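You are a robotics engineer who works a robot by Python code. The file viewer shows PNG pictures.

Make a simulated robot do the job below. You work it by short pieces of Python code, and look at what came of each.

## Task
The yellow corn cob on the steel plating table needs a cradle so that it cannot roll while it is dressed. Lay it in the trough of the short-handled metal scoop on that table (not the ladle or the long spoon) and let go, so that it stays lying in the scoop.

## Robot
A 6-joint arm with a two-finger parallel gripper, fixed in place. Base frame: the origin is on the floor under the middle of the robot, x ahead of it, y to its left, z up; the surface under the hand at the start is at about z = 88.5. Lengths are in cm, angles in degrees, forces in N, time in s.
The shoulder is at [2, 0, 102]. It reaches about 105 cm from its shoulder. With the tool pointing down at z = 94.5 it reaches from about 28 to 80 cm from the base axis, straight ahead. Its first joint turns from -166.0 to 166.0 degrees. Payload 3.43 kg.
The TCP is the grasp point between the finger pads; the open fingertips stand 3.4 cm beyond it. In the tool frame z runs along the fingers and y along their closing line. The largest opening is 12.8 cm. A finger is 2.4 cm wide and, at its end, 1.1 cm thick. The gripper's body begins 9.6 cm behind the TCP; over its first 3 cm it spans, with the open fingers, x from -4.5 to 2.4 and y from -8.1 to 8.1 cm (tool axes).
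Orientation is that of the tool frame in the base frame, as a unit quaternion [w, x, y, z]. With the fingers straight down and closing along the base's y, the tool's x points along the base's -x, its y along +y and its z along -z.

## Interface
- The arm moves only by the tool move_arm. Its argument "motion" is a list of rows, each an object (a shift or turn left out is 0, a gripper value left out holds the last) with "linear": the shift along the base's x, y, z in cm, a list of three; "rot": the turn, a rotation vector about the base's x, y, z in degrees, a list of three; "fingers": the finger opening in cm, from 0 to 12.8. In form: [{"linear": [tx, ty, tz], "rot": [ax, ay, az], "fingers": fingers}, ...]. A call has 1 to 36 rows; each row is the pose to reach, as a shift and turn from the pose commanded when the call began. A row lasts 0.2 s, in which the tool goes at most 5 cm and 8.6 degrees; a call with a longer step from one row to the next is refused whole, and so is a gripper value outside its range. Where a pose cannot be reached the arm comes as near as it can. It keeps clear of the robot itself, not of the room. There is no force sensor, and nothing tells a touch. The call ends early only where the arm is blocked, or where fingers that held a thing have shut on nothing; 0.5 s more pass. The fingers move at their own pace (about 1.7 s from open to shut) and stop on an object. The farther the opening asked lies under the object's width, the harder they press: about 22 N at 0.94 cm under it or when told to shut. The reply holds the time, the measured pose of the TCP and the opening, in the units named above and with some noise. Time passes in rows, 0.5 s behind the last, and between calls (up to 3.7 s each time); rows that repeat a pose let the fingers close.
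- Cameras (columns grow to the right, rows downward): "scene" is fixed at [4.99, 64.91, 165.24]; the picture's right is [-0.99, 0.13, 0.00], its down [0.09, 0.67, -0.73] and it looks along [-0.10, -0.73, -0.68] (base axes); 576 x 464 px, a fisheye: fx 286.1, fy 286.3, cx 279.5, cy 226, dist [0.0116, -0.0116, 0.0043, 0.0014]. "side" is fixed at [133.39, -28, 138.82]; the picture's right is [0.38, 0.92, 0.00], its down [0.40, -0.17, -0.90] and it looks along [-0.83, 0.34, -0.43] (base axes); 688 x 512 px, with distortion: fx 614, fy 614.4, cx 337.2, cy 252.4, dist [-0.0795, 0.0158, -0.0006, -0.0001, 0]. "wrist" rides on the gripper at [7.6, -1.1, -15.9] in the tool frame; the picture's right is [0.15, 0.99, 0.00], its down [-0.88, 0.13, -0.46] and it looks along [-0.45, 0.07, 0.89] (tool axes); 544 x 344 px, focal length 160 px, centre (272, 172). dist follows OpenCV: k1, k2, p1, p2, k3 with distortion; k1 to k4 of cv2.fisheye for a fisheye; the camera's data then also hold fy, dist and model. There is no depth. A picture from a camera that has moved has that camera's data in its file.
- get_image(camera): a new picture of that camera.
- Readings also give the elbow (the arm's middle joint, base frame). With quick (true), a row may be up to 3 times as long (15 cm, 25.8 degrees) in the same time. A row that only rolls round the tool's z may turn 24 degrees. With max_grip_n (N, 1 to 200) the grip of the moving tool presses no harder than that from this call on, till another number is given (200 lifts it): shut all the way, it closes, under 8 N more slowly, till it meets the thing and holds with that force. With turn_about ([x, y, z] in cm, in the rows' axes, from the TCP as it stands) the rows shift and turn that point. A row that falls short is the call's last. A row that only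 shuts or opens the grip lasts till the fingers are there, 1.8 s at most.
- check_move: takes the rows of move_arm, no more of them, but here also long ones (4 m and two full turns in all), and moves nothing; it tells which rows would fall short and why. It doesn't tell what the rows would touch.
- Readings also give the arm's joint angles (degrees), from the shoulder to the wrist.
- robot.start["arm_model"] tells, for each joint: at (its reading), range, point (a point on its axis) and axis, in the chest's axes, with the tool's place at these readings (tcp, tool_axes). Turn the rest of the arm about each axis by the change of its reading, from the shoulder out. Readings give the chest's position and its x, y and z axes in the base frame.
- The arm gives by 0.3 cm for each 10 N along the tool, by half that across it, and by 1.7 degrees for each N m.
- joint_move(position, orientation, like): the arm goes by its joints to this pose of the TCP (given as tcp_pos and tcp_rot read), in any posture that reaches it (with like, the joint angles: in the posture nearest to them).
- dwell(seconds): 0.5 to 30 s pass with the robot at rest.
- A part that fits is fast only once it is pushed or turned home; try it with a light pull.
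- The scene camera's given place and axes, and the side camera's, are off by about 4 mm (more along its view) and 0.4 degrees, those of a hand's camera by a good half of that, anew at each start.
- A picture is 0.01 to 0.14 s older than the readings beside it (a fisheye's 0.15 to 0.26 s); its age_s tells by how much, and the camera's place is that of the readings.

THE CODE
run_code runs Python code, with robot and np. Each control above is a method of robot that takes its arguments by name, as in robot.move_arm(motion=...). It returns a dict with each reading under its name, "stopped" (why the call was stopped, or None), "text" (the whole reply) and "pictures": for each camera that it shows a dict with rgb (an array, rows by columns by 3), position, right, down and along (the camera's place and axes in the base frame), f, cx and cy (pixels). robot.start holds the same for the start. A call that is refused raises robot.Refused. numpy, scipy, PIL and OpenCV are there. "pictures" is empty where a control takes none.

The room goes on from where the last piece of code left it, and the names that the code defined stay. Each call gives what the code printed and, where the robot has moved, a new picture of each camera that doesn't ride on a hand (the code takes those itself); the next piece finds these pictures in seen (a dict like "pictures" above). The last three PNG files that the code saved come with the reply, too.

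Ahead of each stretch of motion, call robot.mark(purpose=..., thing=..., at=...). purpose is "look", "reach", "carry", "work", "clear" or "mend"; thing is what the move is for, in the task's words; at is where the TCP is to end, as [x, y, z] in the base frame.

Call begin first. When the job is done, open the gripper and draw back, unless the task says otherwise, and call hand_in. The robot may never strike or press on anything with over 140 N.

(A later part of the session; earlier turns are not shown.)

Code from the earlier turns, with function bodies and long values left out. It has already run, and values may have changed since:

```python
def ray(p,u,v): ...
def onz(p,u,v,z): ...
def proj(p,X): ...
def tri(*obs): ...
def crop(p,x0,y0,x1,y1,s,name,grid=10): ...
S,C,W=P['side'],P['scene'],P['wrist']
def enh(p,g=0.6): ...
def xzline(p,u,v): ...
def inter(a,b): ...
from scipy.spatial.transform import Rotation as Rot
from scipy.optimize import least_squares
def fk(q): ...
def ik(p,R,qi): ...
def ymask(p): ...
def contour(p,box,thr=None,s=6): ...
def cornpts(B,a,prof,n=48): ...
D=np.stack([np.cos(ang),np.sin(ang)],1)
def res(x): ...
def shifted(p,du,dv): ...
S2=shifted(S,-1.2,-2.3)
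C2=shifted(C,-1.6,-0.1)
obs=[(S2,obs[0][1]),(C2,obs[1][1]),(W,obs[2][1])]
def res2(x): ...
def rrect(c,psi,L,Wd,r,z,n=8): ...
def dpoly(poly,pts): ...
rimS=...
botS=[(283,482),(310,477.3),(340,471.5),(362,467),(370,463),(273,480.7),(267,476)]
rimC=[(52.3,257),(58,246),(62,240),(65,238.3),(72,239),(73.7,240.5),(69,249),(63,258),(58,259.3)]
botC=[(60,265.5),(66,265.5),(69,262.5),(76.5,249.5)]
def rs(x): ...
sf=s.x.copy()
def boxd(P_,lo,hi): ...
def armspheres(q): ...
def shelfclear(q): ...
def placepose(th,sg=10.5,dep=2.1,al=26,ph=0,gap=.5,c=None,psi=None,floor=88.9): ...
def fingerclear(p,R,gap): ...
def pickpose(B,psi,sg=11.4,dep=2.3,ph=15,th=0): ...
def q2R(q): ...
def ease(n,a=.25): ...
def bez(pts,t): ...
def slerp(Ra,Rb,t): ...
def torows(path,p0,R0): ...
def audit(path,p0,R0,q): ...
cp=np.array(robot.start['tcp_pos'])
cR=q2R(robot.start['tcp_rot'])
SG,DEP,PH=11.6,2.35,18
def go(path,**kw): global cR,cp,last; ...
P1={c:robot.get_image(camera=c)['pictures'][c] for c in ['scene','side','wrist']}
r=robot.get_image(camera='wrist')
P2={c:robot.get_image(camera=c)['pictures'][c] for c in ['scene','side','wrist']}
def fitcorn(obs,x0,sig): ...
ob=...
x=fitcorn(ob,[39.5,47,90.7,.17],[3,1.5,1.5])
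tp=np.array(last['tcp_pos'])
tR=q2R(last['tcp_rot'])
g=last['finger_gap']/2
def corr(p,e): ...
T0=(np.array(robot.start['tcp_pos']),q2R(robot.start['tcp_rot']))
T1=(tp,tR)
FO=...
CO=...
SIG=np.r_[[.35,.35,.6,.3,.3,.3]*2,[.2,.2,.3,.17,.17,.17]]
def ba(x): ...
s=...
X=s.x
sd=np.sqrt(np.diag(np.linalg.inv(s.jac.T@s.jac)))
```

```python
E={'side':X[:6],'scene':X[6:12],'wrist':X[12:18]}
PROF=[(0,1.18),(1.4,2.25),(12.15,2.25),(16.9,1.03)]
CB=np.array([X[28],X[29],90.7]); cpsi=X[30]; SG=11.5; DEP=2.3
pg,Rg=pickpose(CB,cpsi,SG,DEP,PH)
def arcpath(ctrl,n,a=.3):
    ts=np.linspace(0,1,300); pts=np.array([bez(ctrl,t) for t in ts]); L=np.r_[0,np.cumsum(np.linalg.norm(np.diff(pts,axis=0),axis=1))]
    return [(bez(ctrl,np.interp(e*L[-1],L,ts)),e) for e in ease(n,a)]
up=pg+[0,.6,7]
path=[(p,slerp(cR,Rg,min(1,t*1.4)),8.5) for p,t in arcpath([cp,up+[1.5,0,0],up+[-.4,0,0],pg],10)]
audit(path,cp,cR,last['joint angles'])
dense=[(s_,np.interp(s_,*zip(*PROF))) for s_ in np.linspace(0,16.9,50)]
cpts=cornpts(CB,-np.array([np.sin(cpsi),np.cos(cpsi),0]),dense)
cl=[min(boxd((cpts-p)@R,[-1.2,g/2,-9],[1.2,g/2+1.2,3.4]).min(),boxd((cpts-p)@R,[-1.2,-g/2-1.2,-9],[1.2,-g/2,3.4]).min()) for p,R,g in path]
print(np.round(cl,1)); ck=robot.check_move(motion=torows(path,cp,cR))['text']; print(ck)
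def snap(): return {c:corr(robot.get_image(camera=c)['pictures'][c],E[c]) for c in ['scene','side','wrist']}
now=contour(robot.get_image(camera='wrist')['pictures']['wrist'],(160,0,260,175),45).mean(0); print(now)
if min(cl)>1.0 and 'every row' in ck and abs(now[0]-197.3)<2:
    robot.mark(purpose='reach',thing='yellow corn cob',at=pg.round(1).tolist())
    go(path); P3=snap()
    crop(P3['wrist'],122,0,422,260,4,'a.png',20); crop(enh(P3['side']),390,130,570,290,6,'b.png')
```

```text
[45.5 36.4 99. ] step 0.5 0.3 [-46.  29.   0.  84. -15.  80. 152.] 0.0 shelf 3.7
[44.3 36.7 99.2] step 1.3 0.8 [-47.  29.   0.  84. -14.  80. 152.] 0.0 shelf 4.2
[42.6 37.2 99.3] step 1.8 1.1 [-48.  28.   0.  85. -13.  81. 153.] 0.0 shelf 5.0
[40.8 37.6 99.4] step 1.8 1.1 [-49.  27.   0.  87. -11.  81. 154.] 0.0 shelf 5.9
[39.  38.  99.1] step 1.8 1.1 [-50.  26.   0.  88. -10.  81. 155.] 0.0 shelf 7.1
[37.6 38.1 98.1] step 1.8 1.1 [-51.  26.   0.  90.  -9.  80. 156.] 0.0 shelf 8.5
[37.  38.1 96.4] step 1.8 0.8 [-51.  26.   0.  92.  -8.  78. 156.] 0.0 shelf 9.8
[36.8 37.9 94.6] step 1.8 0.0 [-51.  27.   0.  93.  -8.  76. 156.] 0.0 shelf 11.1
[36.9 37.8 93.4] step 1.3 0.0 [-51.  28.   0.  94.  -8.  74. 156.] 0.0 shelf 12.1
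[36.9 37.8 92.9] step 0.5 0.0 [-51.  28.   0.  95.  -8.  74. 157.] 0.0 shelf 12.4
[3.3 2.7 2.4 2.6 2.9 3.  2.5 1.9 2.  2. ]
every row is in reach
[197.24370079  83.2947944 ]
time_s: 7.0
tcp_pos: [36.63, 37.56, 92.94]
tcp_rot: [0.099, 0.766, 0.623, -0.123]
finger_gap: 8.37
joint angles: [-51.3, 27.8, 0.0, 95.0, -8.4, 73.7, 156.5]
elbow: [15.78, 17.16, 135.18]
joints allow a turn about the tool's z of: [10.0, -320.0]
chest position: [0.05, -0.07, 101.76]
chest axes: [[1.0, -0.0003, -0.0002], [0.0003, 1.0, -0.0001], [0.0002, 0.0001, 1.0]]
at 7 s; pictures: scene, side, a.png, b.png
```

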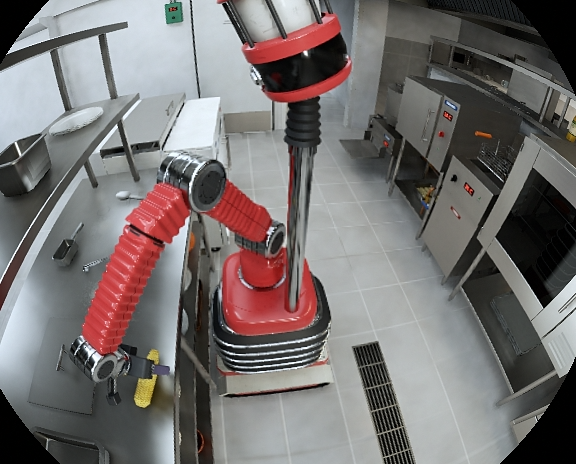

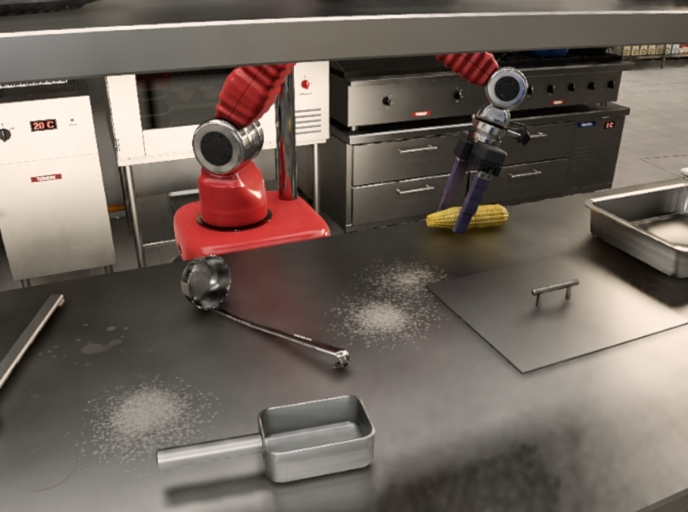

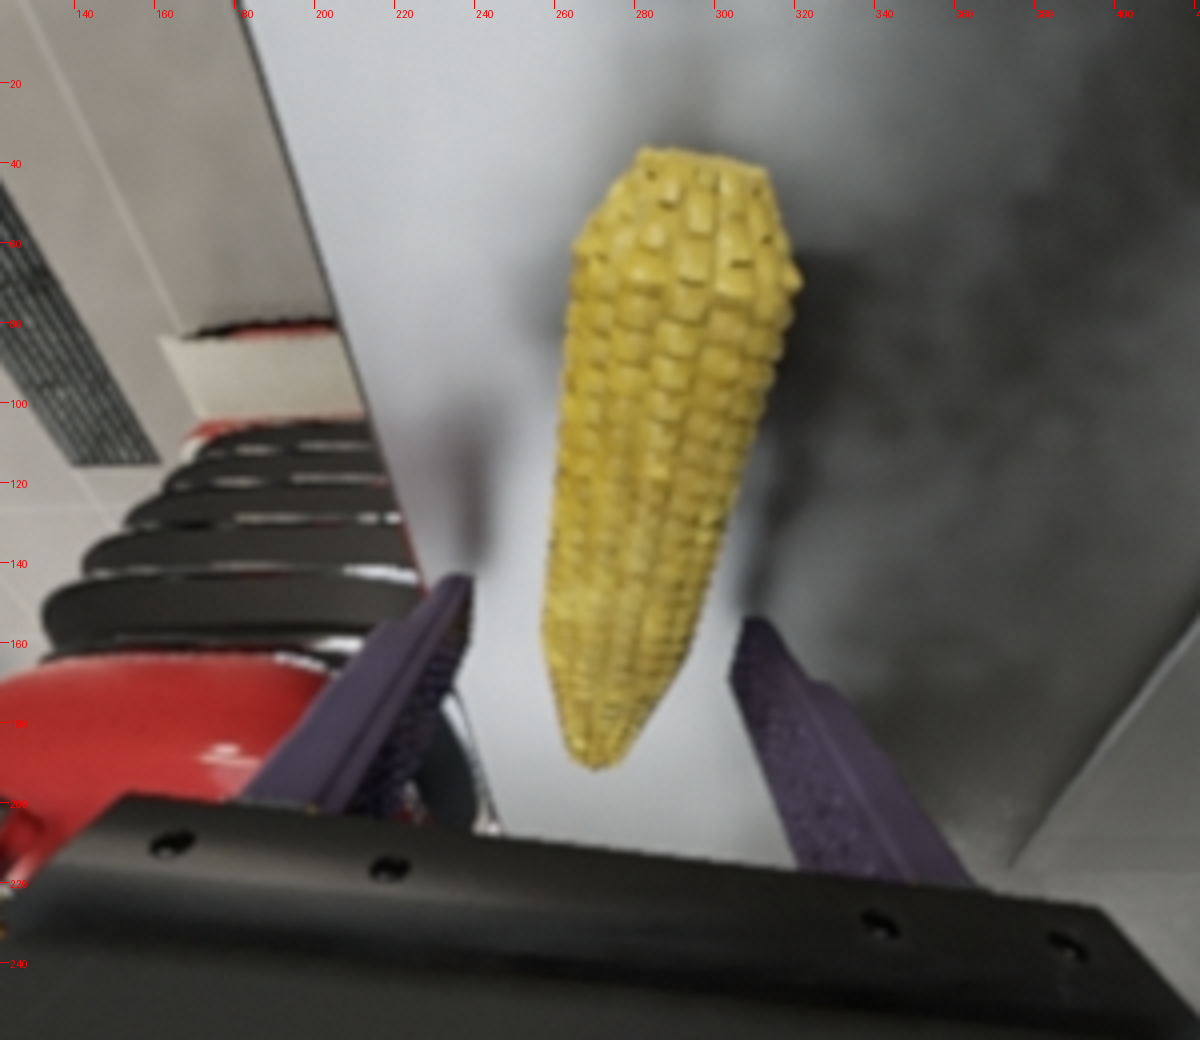

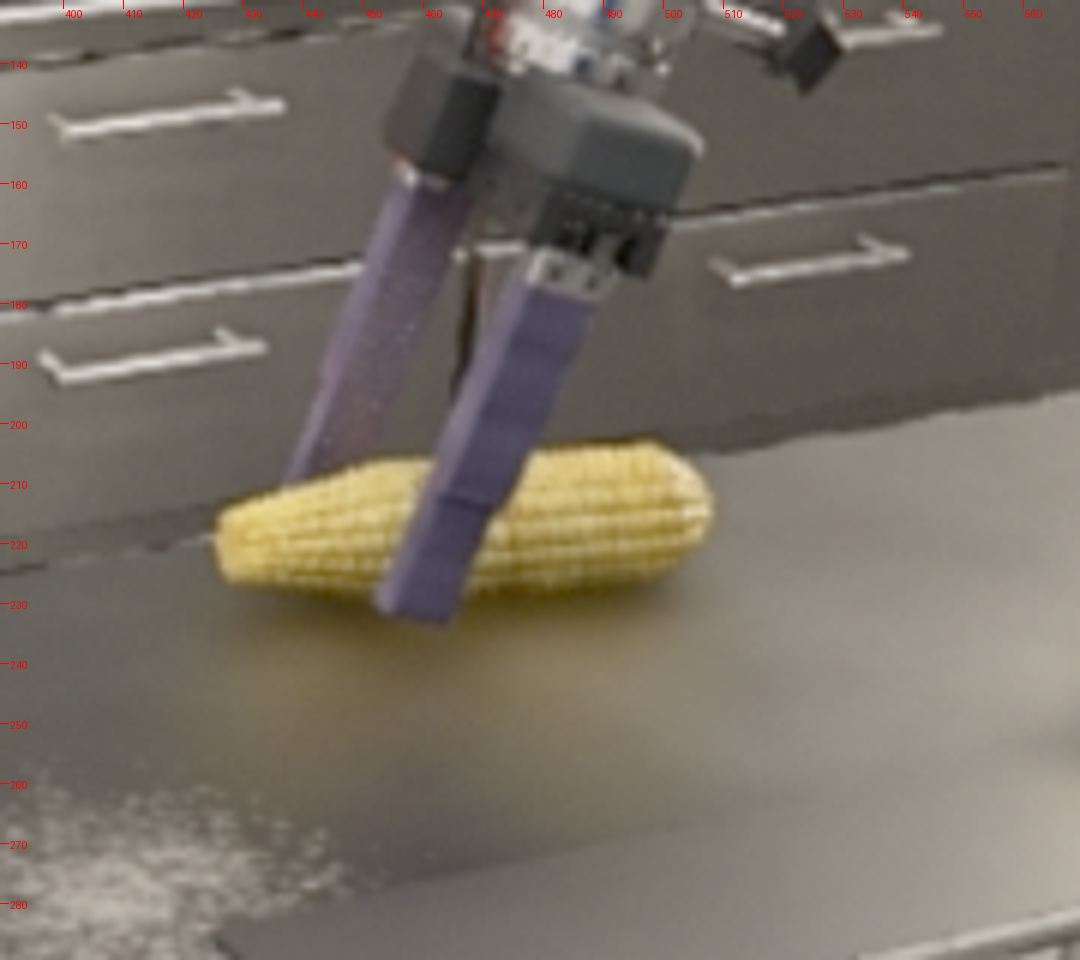

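```python
def fitpose(obs,B0,u0,w=None):
    def un(x): return np.array([np.sin(x[3])*np.cos(x[4]),np.cos(x[3])*np.cos(x[4]),-np.sin(x[4])])
    def f(x):
        pts=cornpts(x[:3],-un(x),PROF)
        return np.concatenate([((proj(p,pts)@D.T).max(0)-(c@D.T).max(0)) for p,c in obs])
    s=least_squares(f,np.r_[B0,np.arctan2(u0[0],u0[1]),-np.arcsin(u0[2])],loss='soft_l1',f_scale=.7)
    return s.x[:3],un(s.x),np.degrees(s.x[3:]),np.abs(s.fun).mean()
tp=np.array(last['tcp_pos']); tR=q2R(last['tcp_rot'])
ow=(P3['wrist'],contour(P3['wrist'],(245,20,335,198),38)); os_=(P3['side'],ob[0][1])
for o in ([ow],[ow,os_],[ow,os_,(corr(P2['wrist'],E['wrist']),ob[2][1])]):
    B,u,an,e=fitpose(o,CB,[.2,.98,0]); print(B.round(2),an.round(1),round(e,2),'grip pt in tool',((B-u*SG-tp)@tR).round(2),(u@tR).round(3))
print(cp-tp)
```

```text
[39.21 48.28 90.66] [11.1 -0.1] 0.31 grip pt in tool [0.26 0.49 2.34] [ 0.949 -0.013 -0.314]
[39.21 48.29 90.84] [11.2 -0.7] 0.38 grip pt in tool [0.25 0.46 2.27] [ 0.946 -0.011 -0.323]
[39.18 48.32 90.99] [11.7 -1.4] 0.57 grip pt in tool [0.27 0.32 2.25] [ 0.942 -0.001 -0.334]
[ 0.25324091  0.24004146 -0.05257001]
at 7 s; pictures: none, as the robot has not moved
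```

```python
pg2=cp+cR[:,1]*0.4+np.array([.03,.15,0])
robot.mark(purpose='reach',thing='yellow corn cob',at=pg2.round(1).tolist())
go([(pg2,cR,0),(pg2,cR,0),(pg2,cR,0),(pg2,cR,0),(pg2,cR,0)])
P4=snap()
tp=np.array(last['tcp_pos']); tR=q2R(last['tcp_rot'])
ow=(P4['wrist'],contour(P4['wrist'],(235,20,335,198),38))
B,u,an,e=fitpose([ow],CB,[.2,.98,0]); print(B.round(2),an.round(1),round(e,2),'grip pt in tool',((B-u*SG-tp)@tR).round(2),(u@tR).round(3))
Bt,ut=(B-tp)@tR,u@tR
crop(P4['wrist'],122,0,422,260,4,'a.png',20); crop(enh(P4['side']),390,130,570,290,6,'b.png')
```

```text
time_s: 8.6
tcp_pos: [37.25, 37.77, 92.94]
tcp_rot: [0.097, 0.765, 0.624, -0.123]
finger_gap: 4.26
joint angles: [-50.9, 28.3, 0.0, 94.1, -8.3, 74.0, 156.0]
elbow: [16.01, 17.48, 135.14]
joints allow a turn about the tool's z of: [10.0, -320.0]
chest position: [0.05, -0.07, 101.76]
chest axes: [[1.0, -0.0002, -0.0002], [0.0002, 1.0, -0.0001], [0.0002, 0.0001, 1.0]]
[39.23 48.18 89.85] [10.4  2.6] 0.33 grip pt in tool [-0.06  0.11  2.71] [ 0.964 -0.022 -0.266]
at 9 s; pictures: scene, side, a.png, b.png
```

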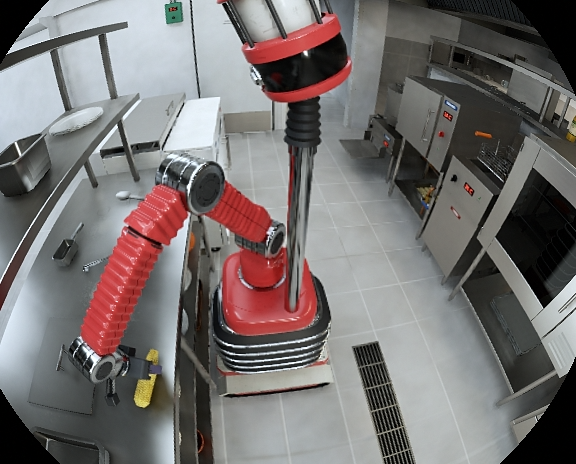

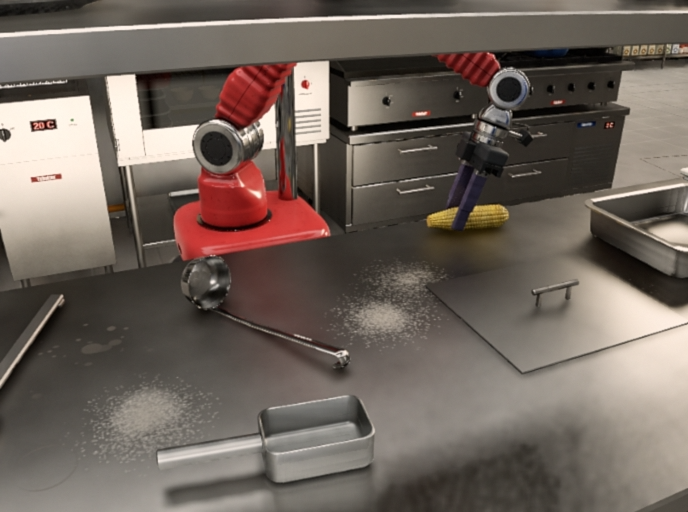

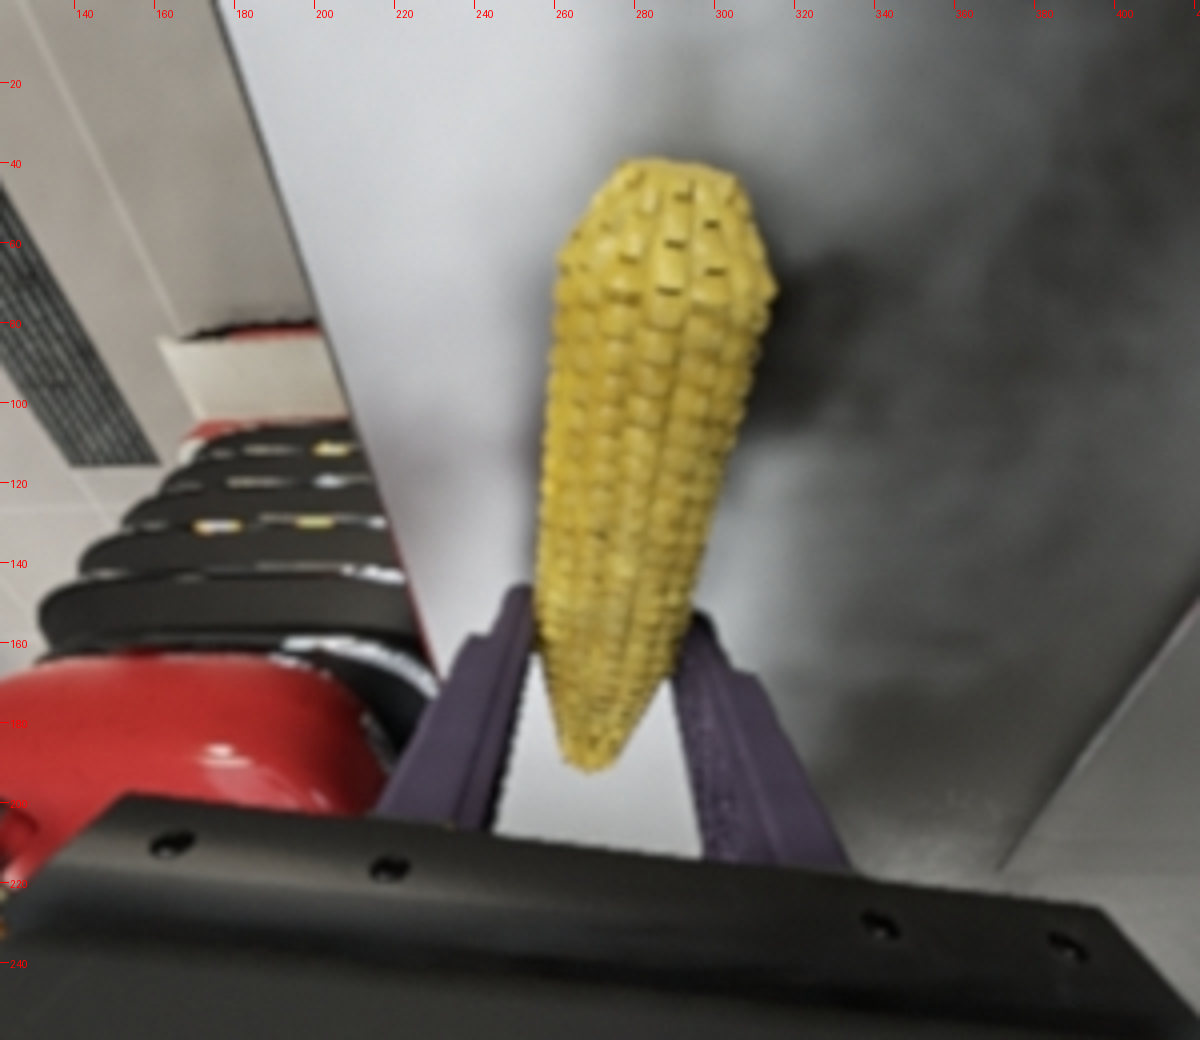

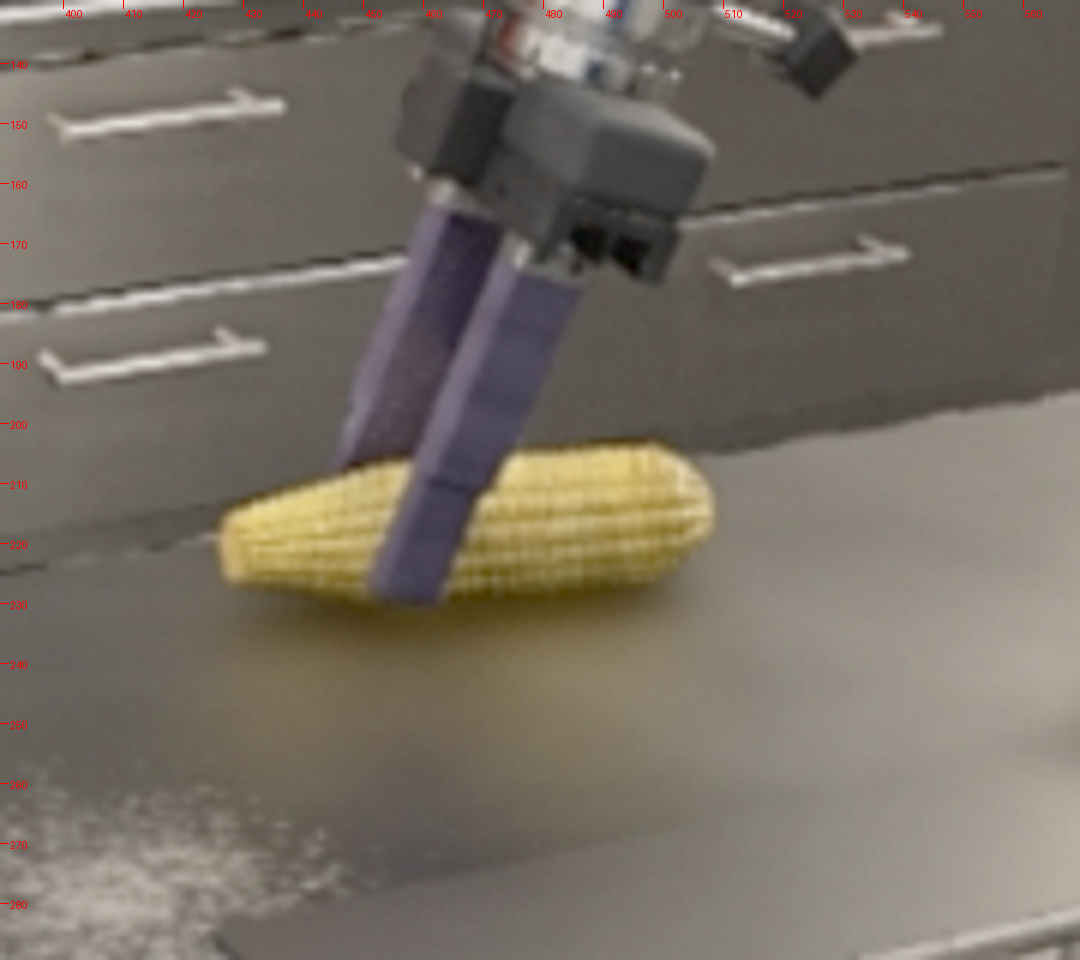

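```python
Cc,Sc,Wc=corr(C,E['scene']),corr(S,E['side']),corr(W,E['wrist'])
for b,t in [((136,180.7),(113.3,98)),((94.5,187),(68,110.3))]:
    pb=onz(Cc,*b,88.46); o,d=ray(Cc,*t); k=np.linalg.norm(pb[:2]-o[:2])/np.linalg.norm(d[:2]); print(pb.round(1),(o+k*d).round(1))
for px in [(50,194),(25,234),(138,92.7),(50,211),(25,255),(138.7,98)]:
    o,d=xzline(Cc,*px); print(px,[(x,float(round(o[1]+d[1]/d[0]*(x-o[0]),1))) for x in (51,53,55,57)])
for px in [(57,289.5),(485,322.5)]:
    o,d=xzline(Wc,*px); print(px,[(x,float(round(o[1]+d[1]/d[0]*(x-o[0]),1))) for x in (51,53,55,57)])
for px in [(344,16),(344,59)]:
    o,d=xzline(Sc,*px); print(px,[(x,float(round(o[1]+d[1]/d[0]*(x-o[0]),1))) for x in (90,94,98)])
print('ladle end top',tri((Sc,343,351),(Cc,83.5,266.5)),'lid handle',tri((Sc,533,291),(Cc,63,345)))
Gt=np.array([.05,.05,2.35]); ut=np.array([.951,-.015,-.309]); Bt=Gt+ut*SG
def toolR(psi,al,th,ph=18):
    psi,al=np.radians([psi,al]); a=np.array([np.sin(psi),np.cos(psi),0]); Z=np.array([0,0,1.])
    u=a*np.cos(al)-Z*np.sin(al); n=a*np.sin(al)+Z*np.cos(al)
    return np.stack([u,np.cross(-n,u),-n],1)@Rot.from_euler('x',-th,degrees=True).as_matrix()@Rot.from_euler('y',-ph,degrees=True).as_matrix()
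for xw,yw in [(50,30),(55,25),(60,20),(65,15),(70,10),(74,6),(77,4),(79,4)]:
    R=toolR(8,20,25); print(xw,[float(shelfclear(ik(np.array([xw,yw,z])+R[:,2]*25.1,R,[-10,40,0,70,-30,60,120])[0]).round(1)) for z in (114,116,118,120,122)])
```

```text
[ 63.9 -61.8  88.5] [ 63.7 -61.9 134.7]
[ 90.2 -61.5  88.5] [ 89.8 -61.8 134.3]
(50, 194) [(51, 135.5), (53, 134.2), (55, 132.9), (57, 131.6)]
(25, 234) [(51, 135.3), (53, 134.0), (55, 132.7), (57, 131.4)]
(138, 92.7) [(51, 134.9), (53, 133.6), (55, 132.3), (57, 130.9)]
(50, 211) [(51, 132.7), (53, 131.3), (55, 129.9), (57, 128.5)]
(25, 255) [(51, 132.6), (53, 131.2), (55, 129.8), (57, 128.4)]
(138.7, 98) [(51, 132.4), (53, 131.0), (55, 129.6), (57, 128.2)]
(57, 289.5) [(51, 132.5), (53, 131.7), (55, 130.8), (57, 130.0)]
(485, 322.5) [(51, 132.5), (53, 131.7), (55, 130.8), (57, 130.0)]
(344, 16) [(90, 134.8), (94, 135.2), (98, 135.5)]
(344, 59) [(90, 131.7), (94, 132.4), (98, 133.0)]
ladle end top (array([71.08, -1.53, 91.02]), [0.07, 0.07]) lid handle (array([68.7 , 31.77, 91.61]), [0.02, 0.02])
50 [9.2, 7.7, 5.6, 3.6, 1.6]
55 [6.7, 5.6, 4.4, 3.1, 1.5]
60 [4.6, 3.6, 2.4, 1.2, -0.1]
65 [3.2, 2.2, 1.1, 0.0, -1.2]
70 [2.7, 1.8, 0.8, -0.3, -1.3]
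74 [3.4, 2.4, 1.6, 0.6, -0.3]
77 [4.9, 4.0, 3.2, 2.5, 1.4]
79 [6.8, 6.1, 5.4, 3.4, 1.5]
at 9 s; pictures: none, as the robot has not moved
```

```python
G0=cp+cR@Gt; R1=toolR(10.5,7,9); G1=np.array([43,31.5,97.5])
path=[]
for G,t in arcpath([G0,G0+[0,0,5],G1],7,.35):
    R=slerp(cR,R1,t**1.6); path.append((G-R@Gt,R,None))
audit(path,cp,cR,last['joint angles'])
robot.mark(purpose='carry',thing='yellow corn cob',at=[83.7,-14.3,96.8])
go(path); P5=snap()
tp=np.array(last['tcp_pos']); tR=q2R(last['tcp_rot'])
ow5=(P5['wrist'],contour(P5['wrist'],(235,20,335,198),38))
print(ow[1].min(0),ow[1].max(0),ow5[1].min(0),ow5[1].max(0))
crop(P5['wrist'],122,0,422,260,4,'a.png',20)
```

```text
[37.3 37.8 93.6] step 0.7 0.1 [-51.  28.   0.  94.  -9.  75. 156.] 0.0 shelf 11.6
[37.7 37.5 95.3] step 1.8 0.9 [-51.  27.   0.  93.  -9.  77. 156.] 0.0 shelf 10.3
[38.6 36.6 97. ] step 2.1 1.7 [-50.  26.   0.  92. -11.  79. 156.] 0.0 shelf 8.9
[39.8 35.4 98.2] step 2.1 2.3 [-50.  26.   0.  91. -14.  80. 156.] 0.0 shelf 7.8
[41.2 34.1 99. ] step 2.1 2.8 [-49.  25.   0.  91. -17.  81. 155.] 0.0 shelf 7.0
[42.3 32.9 99.5] step 1.7 2.6 [-48.  25.   0.  91. -19.  82. 156.] 0.0 shelf 6.6
[42.8 32.5 99.6] step 0.6 1.1 [-48.  25.   0.  91. -20.  82. 156.] 0.0 shelf 6.4
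time_s: 10.4
tcp_pos: [42.66, 32.33, 99.73]
tcp_rot: [0.197, 0.753, 0.617, -0.116]
finger_gap: 4.24
joint angles: [-48.2, 25.0, 0.0, 91.0, -20.4, 82.0, 155.6]
elbow: [15.64, 15.43, 136.64]
joints allow a turn about the tool's z of: [10.0, -320.0]
chest position: [0.06, -0.07, 101.76]
chest axes: [[1.0, -0.0001, -0.0003], [0.0001, 1.0, -0.0001], [0.0003, 0.0001, 1.0]]
[255.25        39.08333333] [315.58333333 192.25      ] [255.25        38.08333333] [315.25 192.75]
at 10 s; pictures: scene, side, a.png
```

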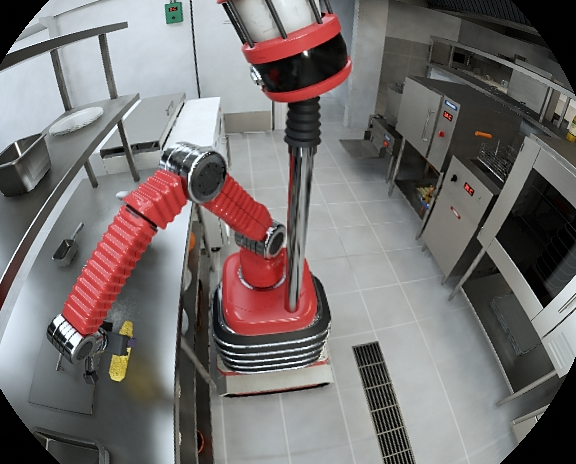

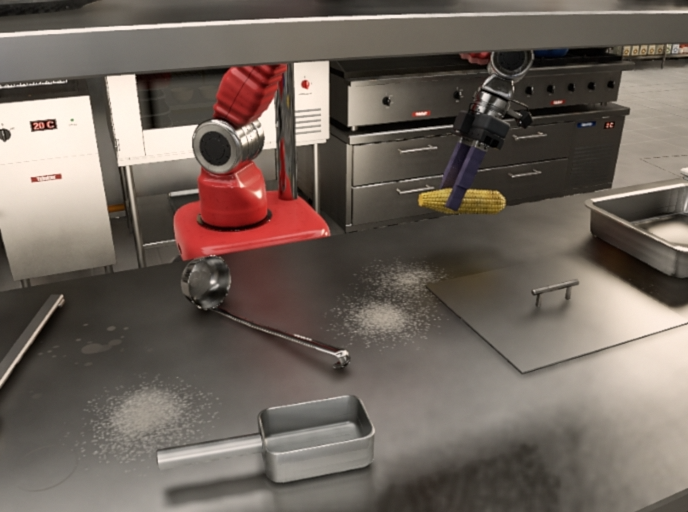

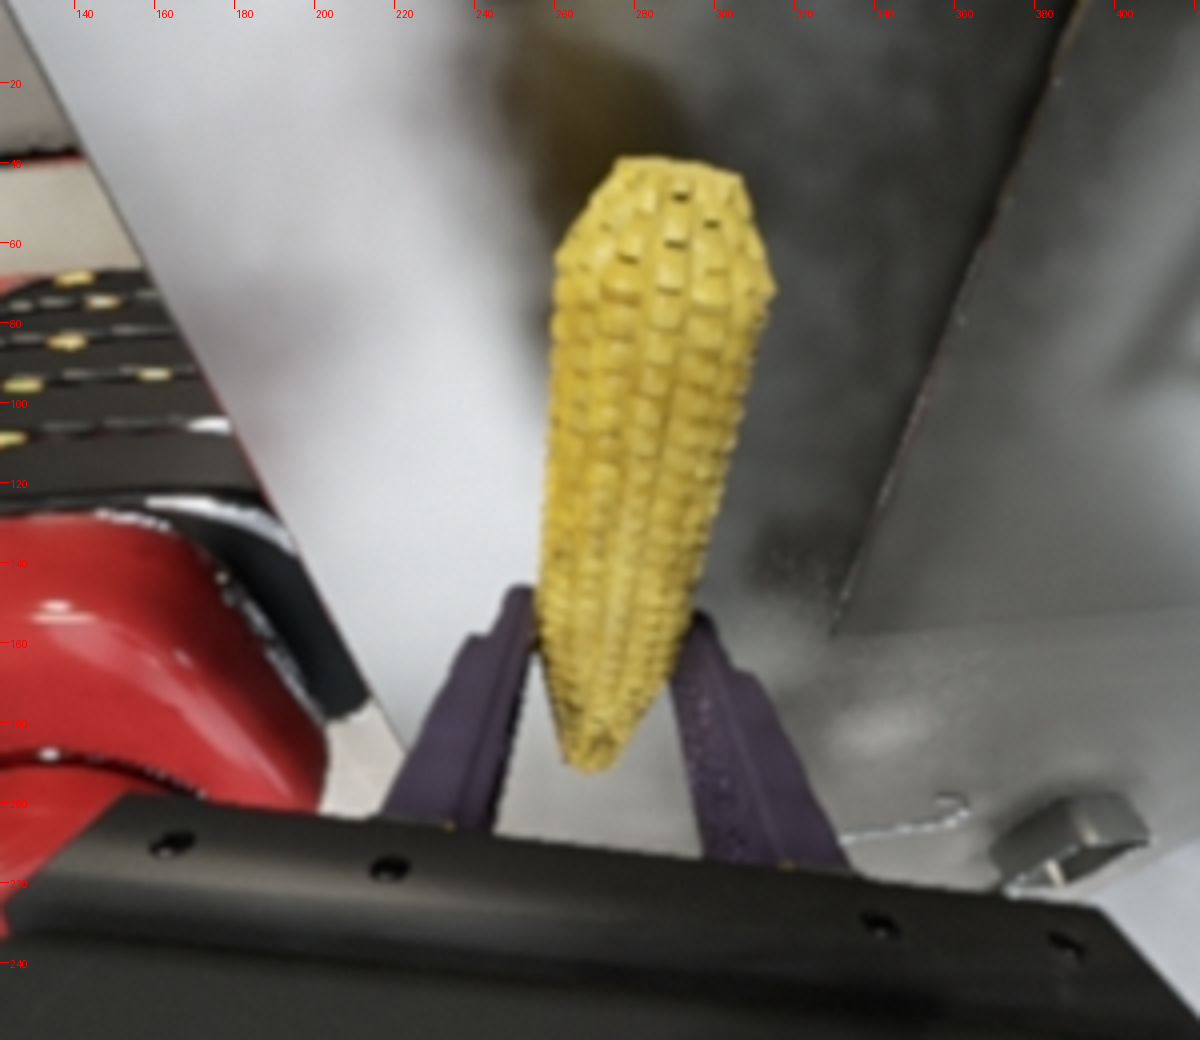

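```python
from scipy.interpolate import PchipInterpolator as PI
sf[:7]=X[31:38]
Gh=np.array([84.0,-15.8,100.9])
fa=PI([0,.35,.7,1],[[10.5,7,9],[9,21,26],[7.5,25,30],[7,25,24]]); fz=PI([0,.35,.7,1],[97.5,99.3,100.3,100.9])
path=[]
for t in ease(22,.25):
    G=G1+(Gh-G1)*t; G[2]=fz(min(t,1)); R=toolR(*fa(min(t,1))); path.append((G-R@Gt,R,None))
audit(path,cp,cR,last['joint angles'])
dense=[(s_,np.interp(s_,*zip(*PROF))) for s_ in np.r_[0,.7,np.linspace(1.4,16.9,50)]]
def held(p,R): return cornpts(p+R@Bt,-R@ut,dense)
cl=np.array([[boxd(held(p,R),lo,hi).min() for lo,hi in [([67,30,88],[71,43,92.5]),([50,-12,88],[73,0,91.5]),([80.3,-17,88],[89,-4.3,92.9])]] for p,R,g in path]); print(cl.min(0))
q=last['joint angles']; sc=[];low=[]
for p,R,g in path:
    q,e=ik(p,R,q); sc.append(shelfclear(q)+1.5); a_=armspheres(q); low.append((a_[:,2]-a_[:,3]).min())
print(min(sc),min(low)); ck=robot.check_move(motion=torows(path,cp,cR))['text']; print(ck)
if cl.min()>1.3 and min(sc)>2.5 and min(low)>96 and 'every row' in ck:
    go(path); P6=snap()
    crop(enh(P6['wrist']),152,0,422,230,5,'a.png',10); crop(P6['side'],200,290,420,500,6,'b.png'); crop(enh(P6['scene']),20,190,110,290,10,'c.png')
```

```text
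[43.1 32.1 99.7] step 0.5 0.7 [-48.  25.   0.  91. -21.  82. 156.] 0.0 shelf 6.4
[44.  31.1 99.8] step 1.4 2.0 [-47.  25.   0.  91. -23.  82. 156.] 0.0 shelf 6.2
[45.4 29.5 99.9] step 2.2 3.0 [-47.  25.   0.  92. -27.  82. 156.] 0.0 shelf 6.1
[ 47.2  27.4 100.1] step 2.8 3.7 [-45.  25.   0.  93. -31.  81. 156.] 0.0 shelf 5.9
[ 49.3  24.9 100.3] step 3.2 3.9 [-43.  25.   0.  94. -35.  80. 156.] 0.0 shelf 5.7
[ 51.5  22.4 100.5] step 3.4 3.5 [-41.  25.   0.  95. -40.  79. 156.] 0.0 shelf 5.7
[ 53.7  19.8 100.7] step 3.4 2.9 [-39.  25.   0.  96. -44.  77. 155.] 0.0 shelf 5.6
[ 55.9  17.2 100.9] step 3.4 2.2 [-36.  26.   0.  96. -47.  75. 154.] 0.0 shelf 5.5
[ 58.1  14.6 101. ] step 3.4 1.5 [-33.  26.   0.  96. -50.  73. 153.] 0.0 shelf 5.6
[ 60.4  12.  101.2] step 3.4 1.4 [-30.  26.   0.  96. -52.  71. 152.] 0.0 shelf 5.8
[ 62.6   9.4 101.3] step 3.4 1.3 [-27.  27.   0.  95. -55.  69. 150.] 0.0 shelf 5.4
[ 64.8   6.8 101.4] step 3.4 1.1 [-24.  28.   0.  94. -57.  67. 148.] 0.0 shelf 4.6
[ 67.1   4.2 101.6] step 3.5 0.8 [-21.  29.   0.  92. -59.  65. 147.] 0.0 shelf 3.8
[ 69.4   1.5 101.7] step 3.5 0.5 [-18.  31.   0.  89. -60.  63. 144.] 0.0 shelf 3.0
[ 71.6  -1.1 101.8] step 3.5 0.2 [-15.  33.   0.  86. -60.  62. 141.] 0.0 shelf 2.2
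[ 73.9  -3.7 101.9] step 3.5 0.4 [-12.  35.   0.  82. -59.  61. 138.] 0.0 shelf 1.4
[ 76.2  -6.3 102.1] step 3.5 0.8 [-10.  38.   0.  77. -58.  61. 133.] 0.0 shelf 0.9
[ 78.4  -8.8 102.2] step 3.4 1.2 [ -7.  41.   0.  71. -56.  61. 128.] 0.0 shelf 0.6
[ 80.4 -11.  102.3] step 2.9 1.3 [ -5.  45.   0.  64. -54.  62. 123.] 0.0 shelf 0.7
[ 81.9 -12.8 102.4] step 2.3 1.1 [ -4.  48.   0.  58. -52.  64. 119.] 0.0 shelf 1.1
[ 82.9 -13.8 102.4] step 1.5 0.8 [ -3.  50.   0.  53. -51.  65. 116.] 0.0 shelf 1.5
[ 83.2 -14.2 102.5] step 0.5 0.3 [ -2.  51.   0.  51. -50.  66. 115.] 0.0 shelf 1.7
[8.85397506 4.1885954  1.52382433]
2.1083543423529196 101.86743357873425
every row is in reach
at 10 s; pictures: scene, side
```

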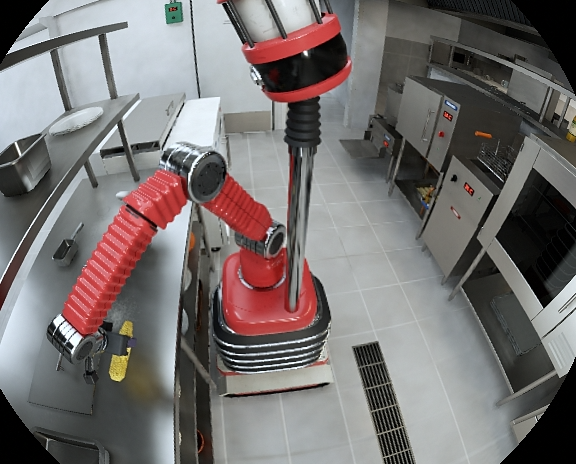

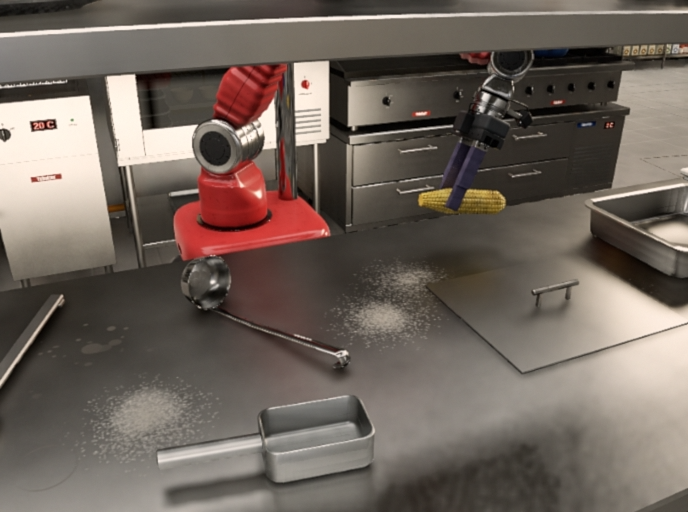

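```python
for al in (25,32,38):
  for th in (18,24,32,40,48):
    R=toolR(7,al,th); out=[]; q=[-15,33,0,86,-60,62,141]; j6=[]
    for t in (.6,.7,.8,.87,.93,1):
        G=G1+(Gh-G1)*t; p=G-R@Gt; p[2]+=np.interp(t,[.7,.87],[93.6,94.4])-held(p,R)[:,2].min()
        q,e=ik(p,R,q); out.append(round(float(shelfclear(q)+1.5),1)); j6.append(round(q[6]))
    print(al,th,out,j6,q.round(),round(e,2))
```

```text
25 18 [3.1, 2.2, 1.7, 2.0, 2.9, 5.2] [134, 129, 123, 118, 113, 107] [ -2.  58.   0.  38. -46.  76. 107.] 0.0
25 24 [4.3, 3.1, 2.1, 1.9, 2.2, 3.3] [140, 135, 129, 125, 121, 115] [ -2.  51.   0.  52. -50.  66. 115.] 0.0
25 32 [6.3, 4.7, 3.2, 2.6, 2.5, 2.7] [150, 146, 140, 135, 131, 126] [ -2.  45.   0.  64. -58.  55. 126.] 0.0
25 40 [8.8, 6.8, 5.0, 4.0, 3.5, 3.3] [161, 158, 153, 148, 145, 140] [ -2.  41.   0.  74. -69.  46. 140.] 0.0
25 48 [10.9, 9.2, 7.1, 5.8, 5.1, 4.5] [172, 172, 168, 164, 161, 157] [ -1.  39.   0.  82. -85.  40. 157.] 0.0
32 18 [4.0, 3.1, 2.6, 2.9, 3.9, 6.2] [134, 130, 124, 119, 115, 108] [ -4.  59.   0.  38. -53.  78. 108.] 0.0
32 24 [5.1, 3.8, 2.9, 2.7, 3.0, 4.2] [141, 136, 130, 126, 122, 117] [ -4.  52.   0.  51. -57.  68. 117.] 0.0
32 32 [7.0, 5.4, 3.9, 3.3, 3.1, 3.4] [150, 146, 141, 136, 133, 128] [ -4.  47.   0.  64. -65.  58. 128.] 0.0
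32 40 [9.3, 7.4, 5.5, 4.6, 4.1, 3.9] [160, 157, 152, 149, 145, 141] [ -3.  42.   0.  74. -76.  50. 141.] 0.0
32 48 [11.7, 9.5, 7.4, 6.2, 5.5, 5.0] [171, 169, 166, 163, 160, 157] [ -3.  40.   0.  82. -90.  45. 157.] 0.0
38 18 [4.9, 4.0, 3.6, 3.9, 4.8, 7.1] [135, 130, 124, 120, 116, 109] [ -5.  60.   0.  37. -59.  79. 109.] 0.0
38 24 [5.9, 4.6, 3.7, 3.5, 3.9, 5.0] [140, 136, 131, 127, 123, 118] [ -5.  54.   0.  51. -63.  71. 118.] 0.0
38 32 [7.7, 6.0, 4.6, 4.0, 3.9, 4.1] [149, 145, 141, 137, 134, 129] [ -5.  48.   0.  64. -71.  61. 129.] 0.0
38 40 [9.8, 7.9, 6.1, 5.1, 4.6, 4.4] [159, 156, 152, 149, 146, 142] [ -4.  43.   0.  74. -81.  54. 142.] 0.0
38 48 [12.1, 9.9, 7.9, 6.7, 6.0, 5.4] [169, 167, 164, 162, 159, 156] [ -3.  41.   0.  82. -94.  49. 156.] 0.0
at 10 s; pictures: none, as the robot has not moved
```

```python
Gh=np.array([84.0,-15.8,102.2])
fa=PI([0,.35,.75,1],[[10.5,7,9],[9,22,22],[7.5,35,30],[7,36,27]]); fz=PI([0,.35,.75,1],[97.5,99.3,101.6,102.2])
path=[]
for t in ease(22,.25):
    G=G1+(Gh-G1)*t; G[2]=fz(min(t,1)); R=toolR(*fa(min(t,1))); path.append((G-R@Gt,R,None))
cl=np.array([[boxd(held(p,R),lo,hi).min() for lo,hi in [([67,30,88],[71,43,92.5]),([50,-12,88],[73,0,91.5]),([80.3,-17,88],[89,-4.3,92.9])]] for p,R,g in path]); print(cl.min(0))
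q=last['joint angles']; sc=[];low=[]
for p,R,g in path:
    q,e=ik(p,R,q); sc.append(shelfclear(q)+1.5); a_=armspheres(q); low.append((a_[:,2]-a_[:,3]).min())
print(min(sc),min(low)); ck=robot.check_move(motion=torows(path,cp,cR))['text']; print(ck)
if cl.min()>1.3 and min(sc)>3 and min(low)>96 and 'every row' in ck:
    robot.mark(purpose='carry',thing='yellow corn cob',at=[83.7,-14.3,96.8])
    go(path); P6=snap()
    crop(enh(P6['wrist']),152,0,422,230,5,'a.png',10); crop(P6['side'],200,290,420,500,6,'b.png'); crop(enh(P6['scene']),20,190,110,290,10,'c.png')
```

```text
[8.89316229 3.64952196 1.40162625]
3.4781214719941262 101.47656866883706
every row is in reach
time_s: 15.3
tcp_pos: [82.98, -14.05, 103.37]
tcp_rot: [0.465, 0.626, 0.601, -0.176]
finger_gap: 4.24
joint angles: [-4.6, 50.0, 0.0, 57.4, -64.0, 65.5, 122.1]
elbow: [34.98, 2.66, 124.39]
joints allow a turn about the tool's z of: [50.0, -290.0]
chest position: [0.09, -0.08, 101.76]
chest axes: [[1.0, 0.0, -0.0006], [0.0, 1.0, 0.0], [0.0006, 0.0, 1.0]]
at 15 s; pictures: scene, side, a.png, b.png, c.png
```

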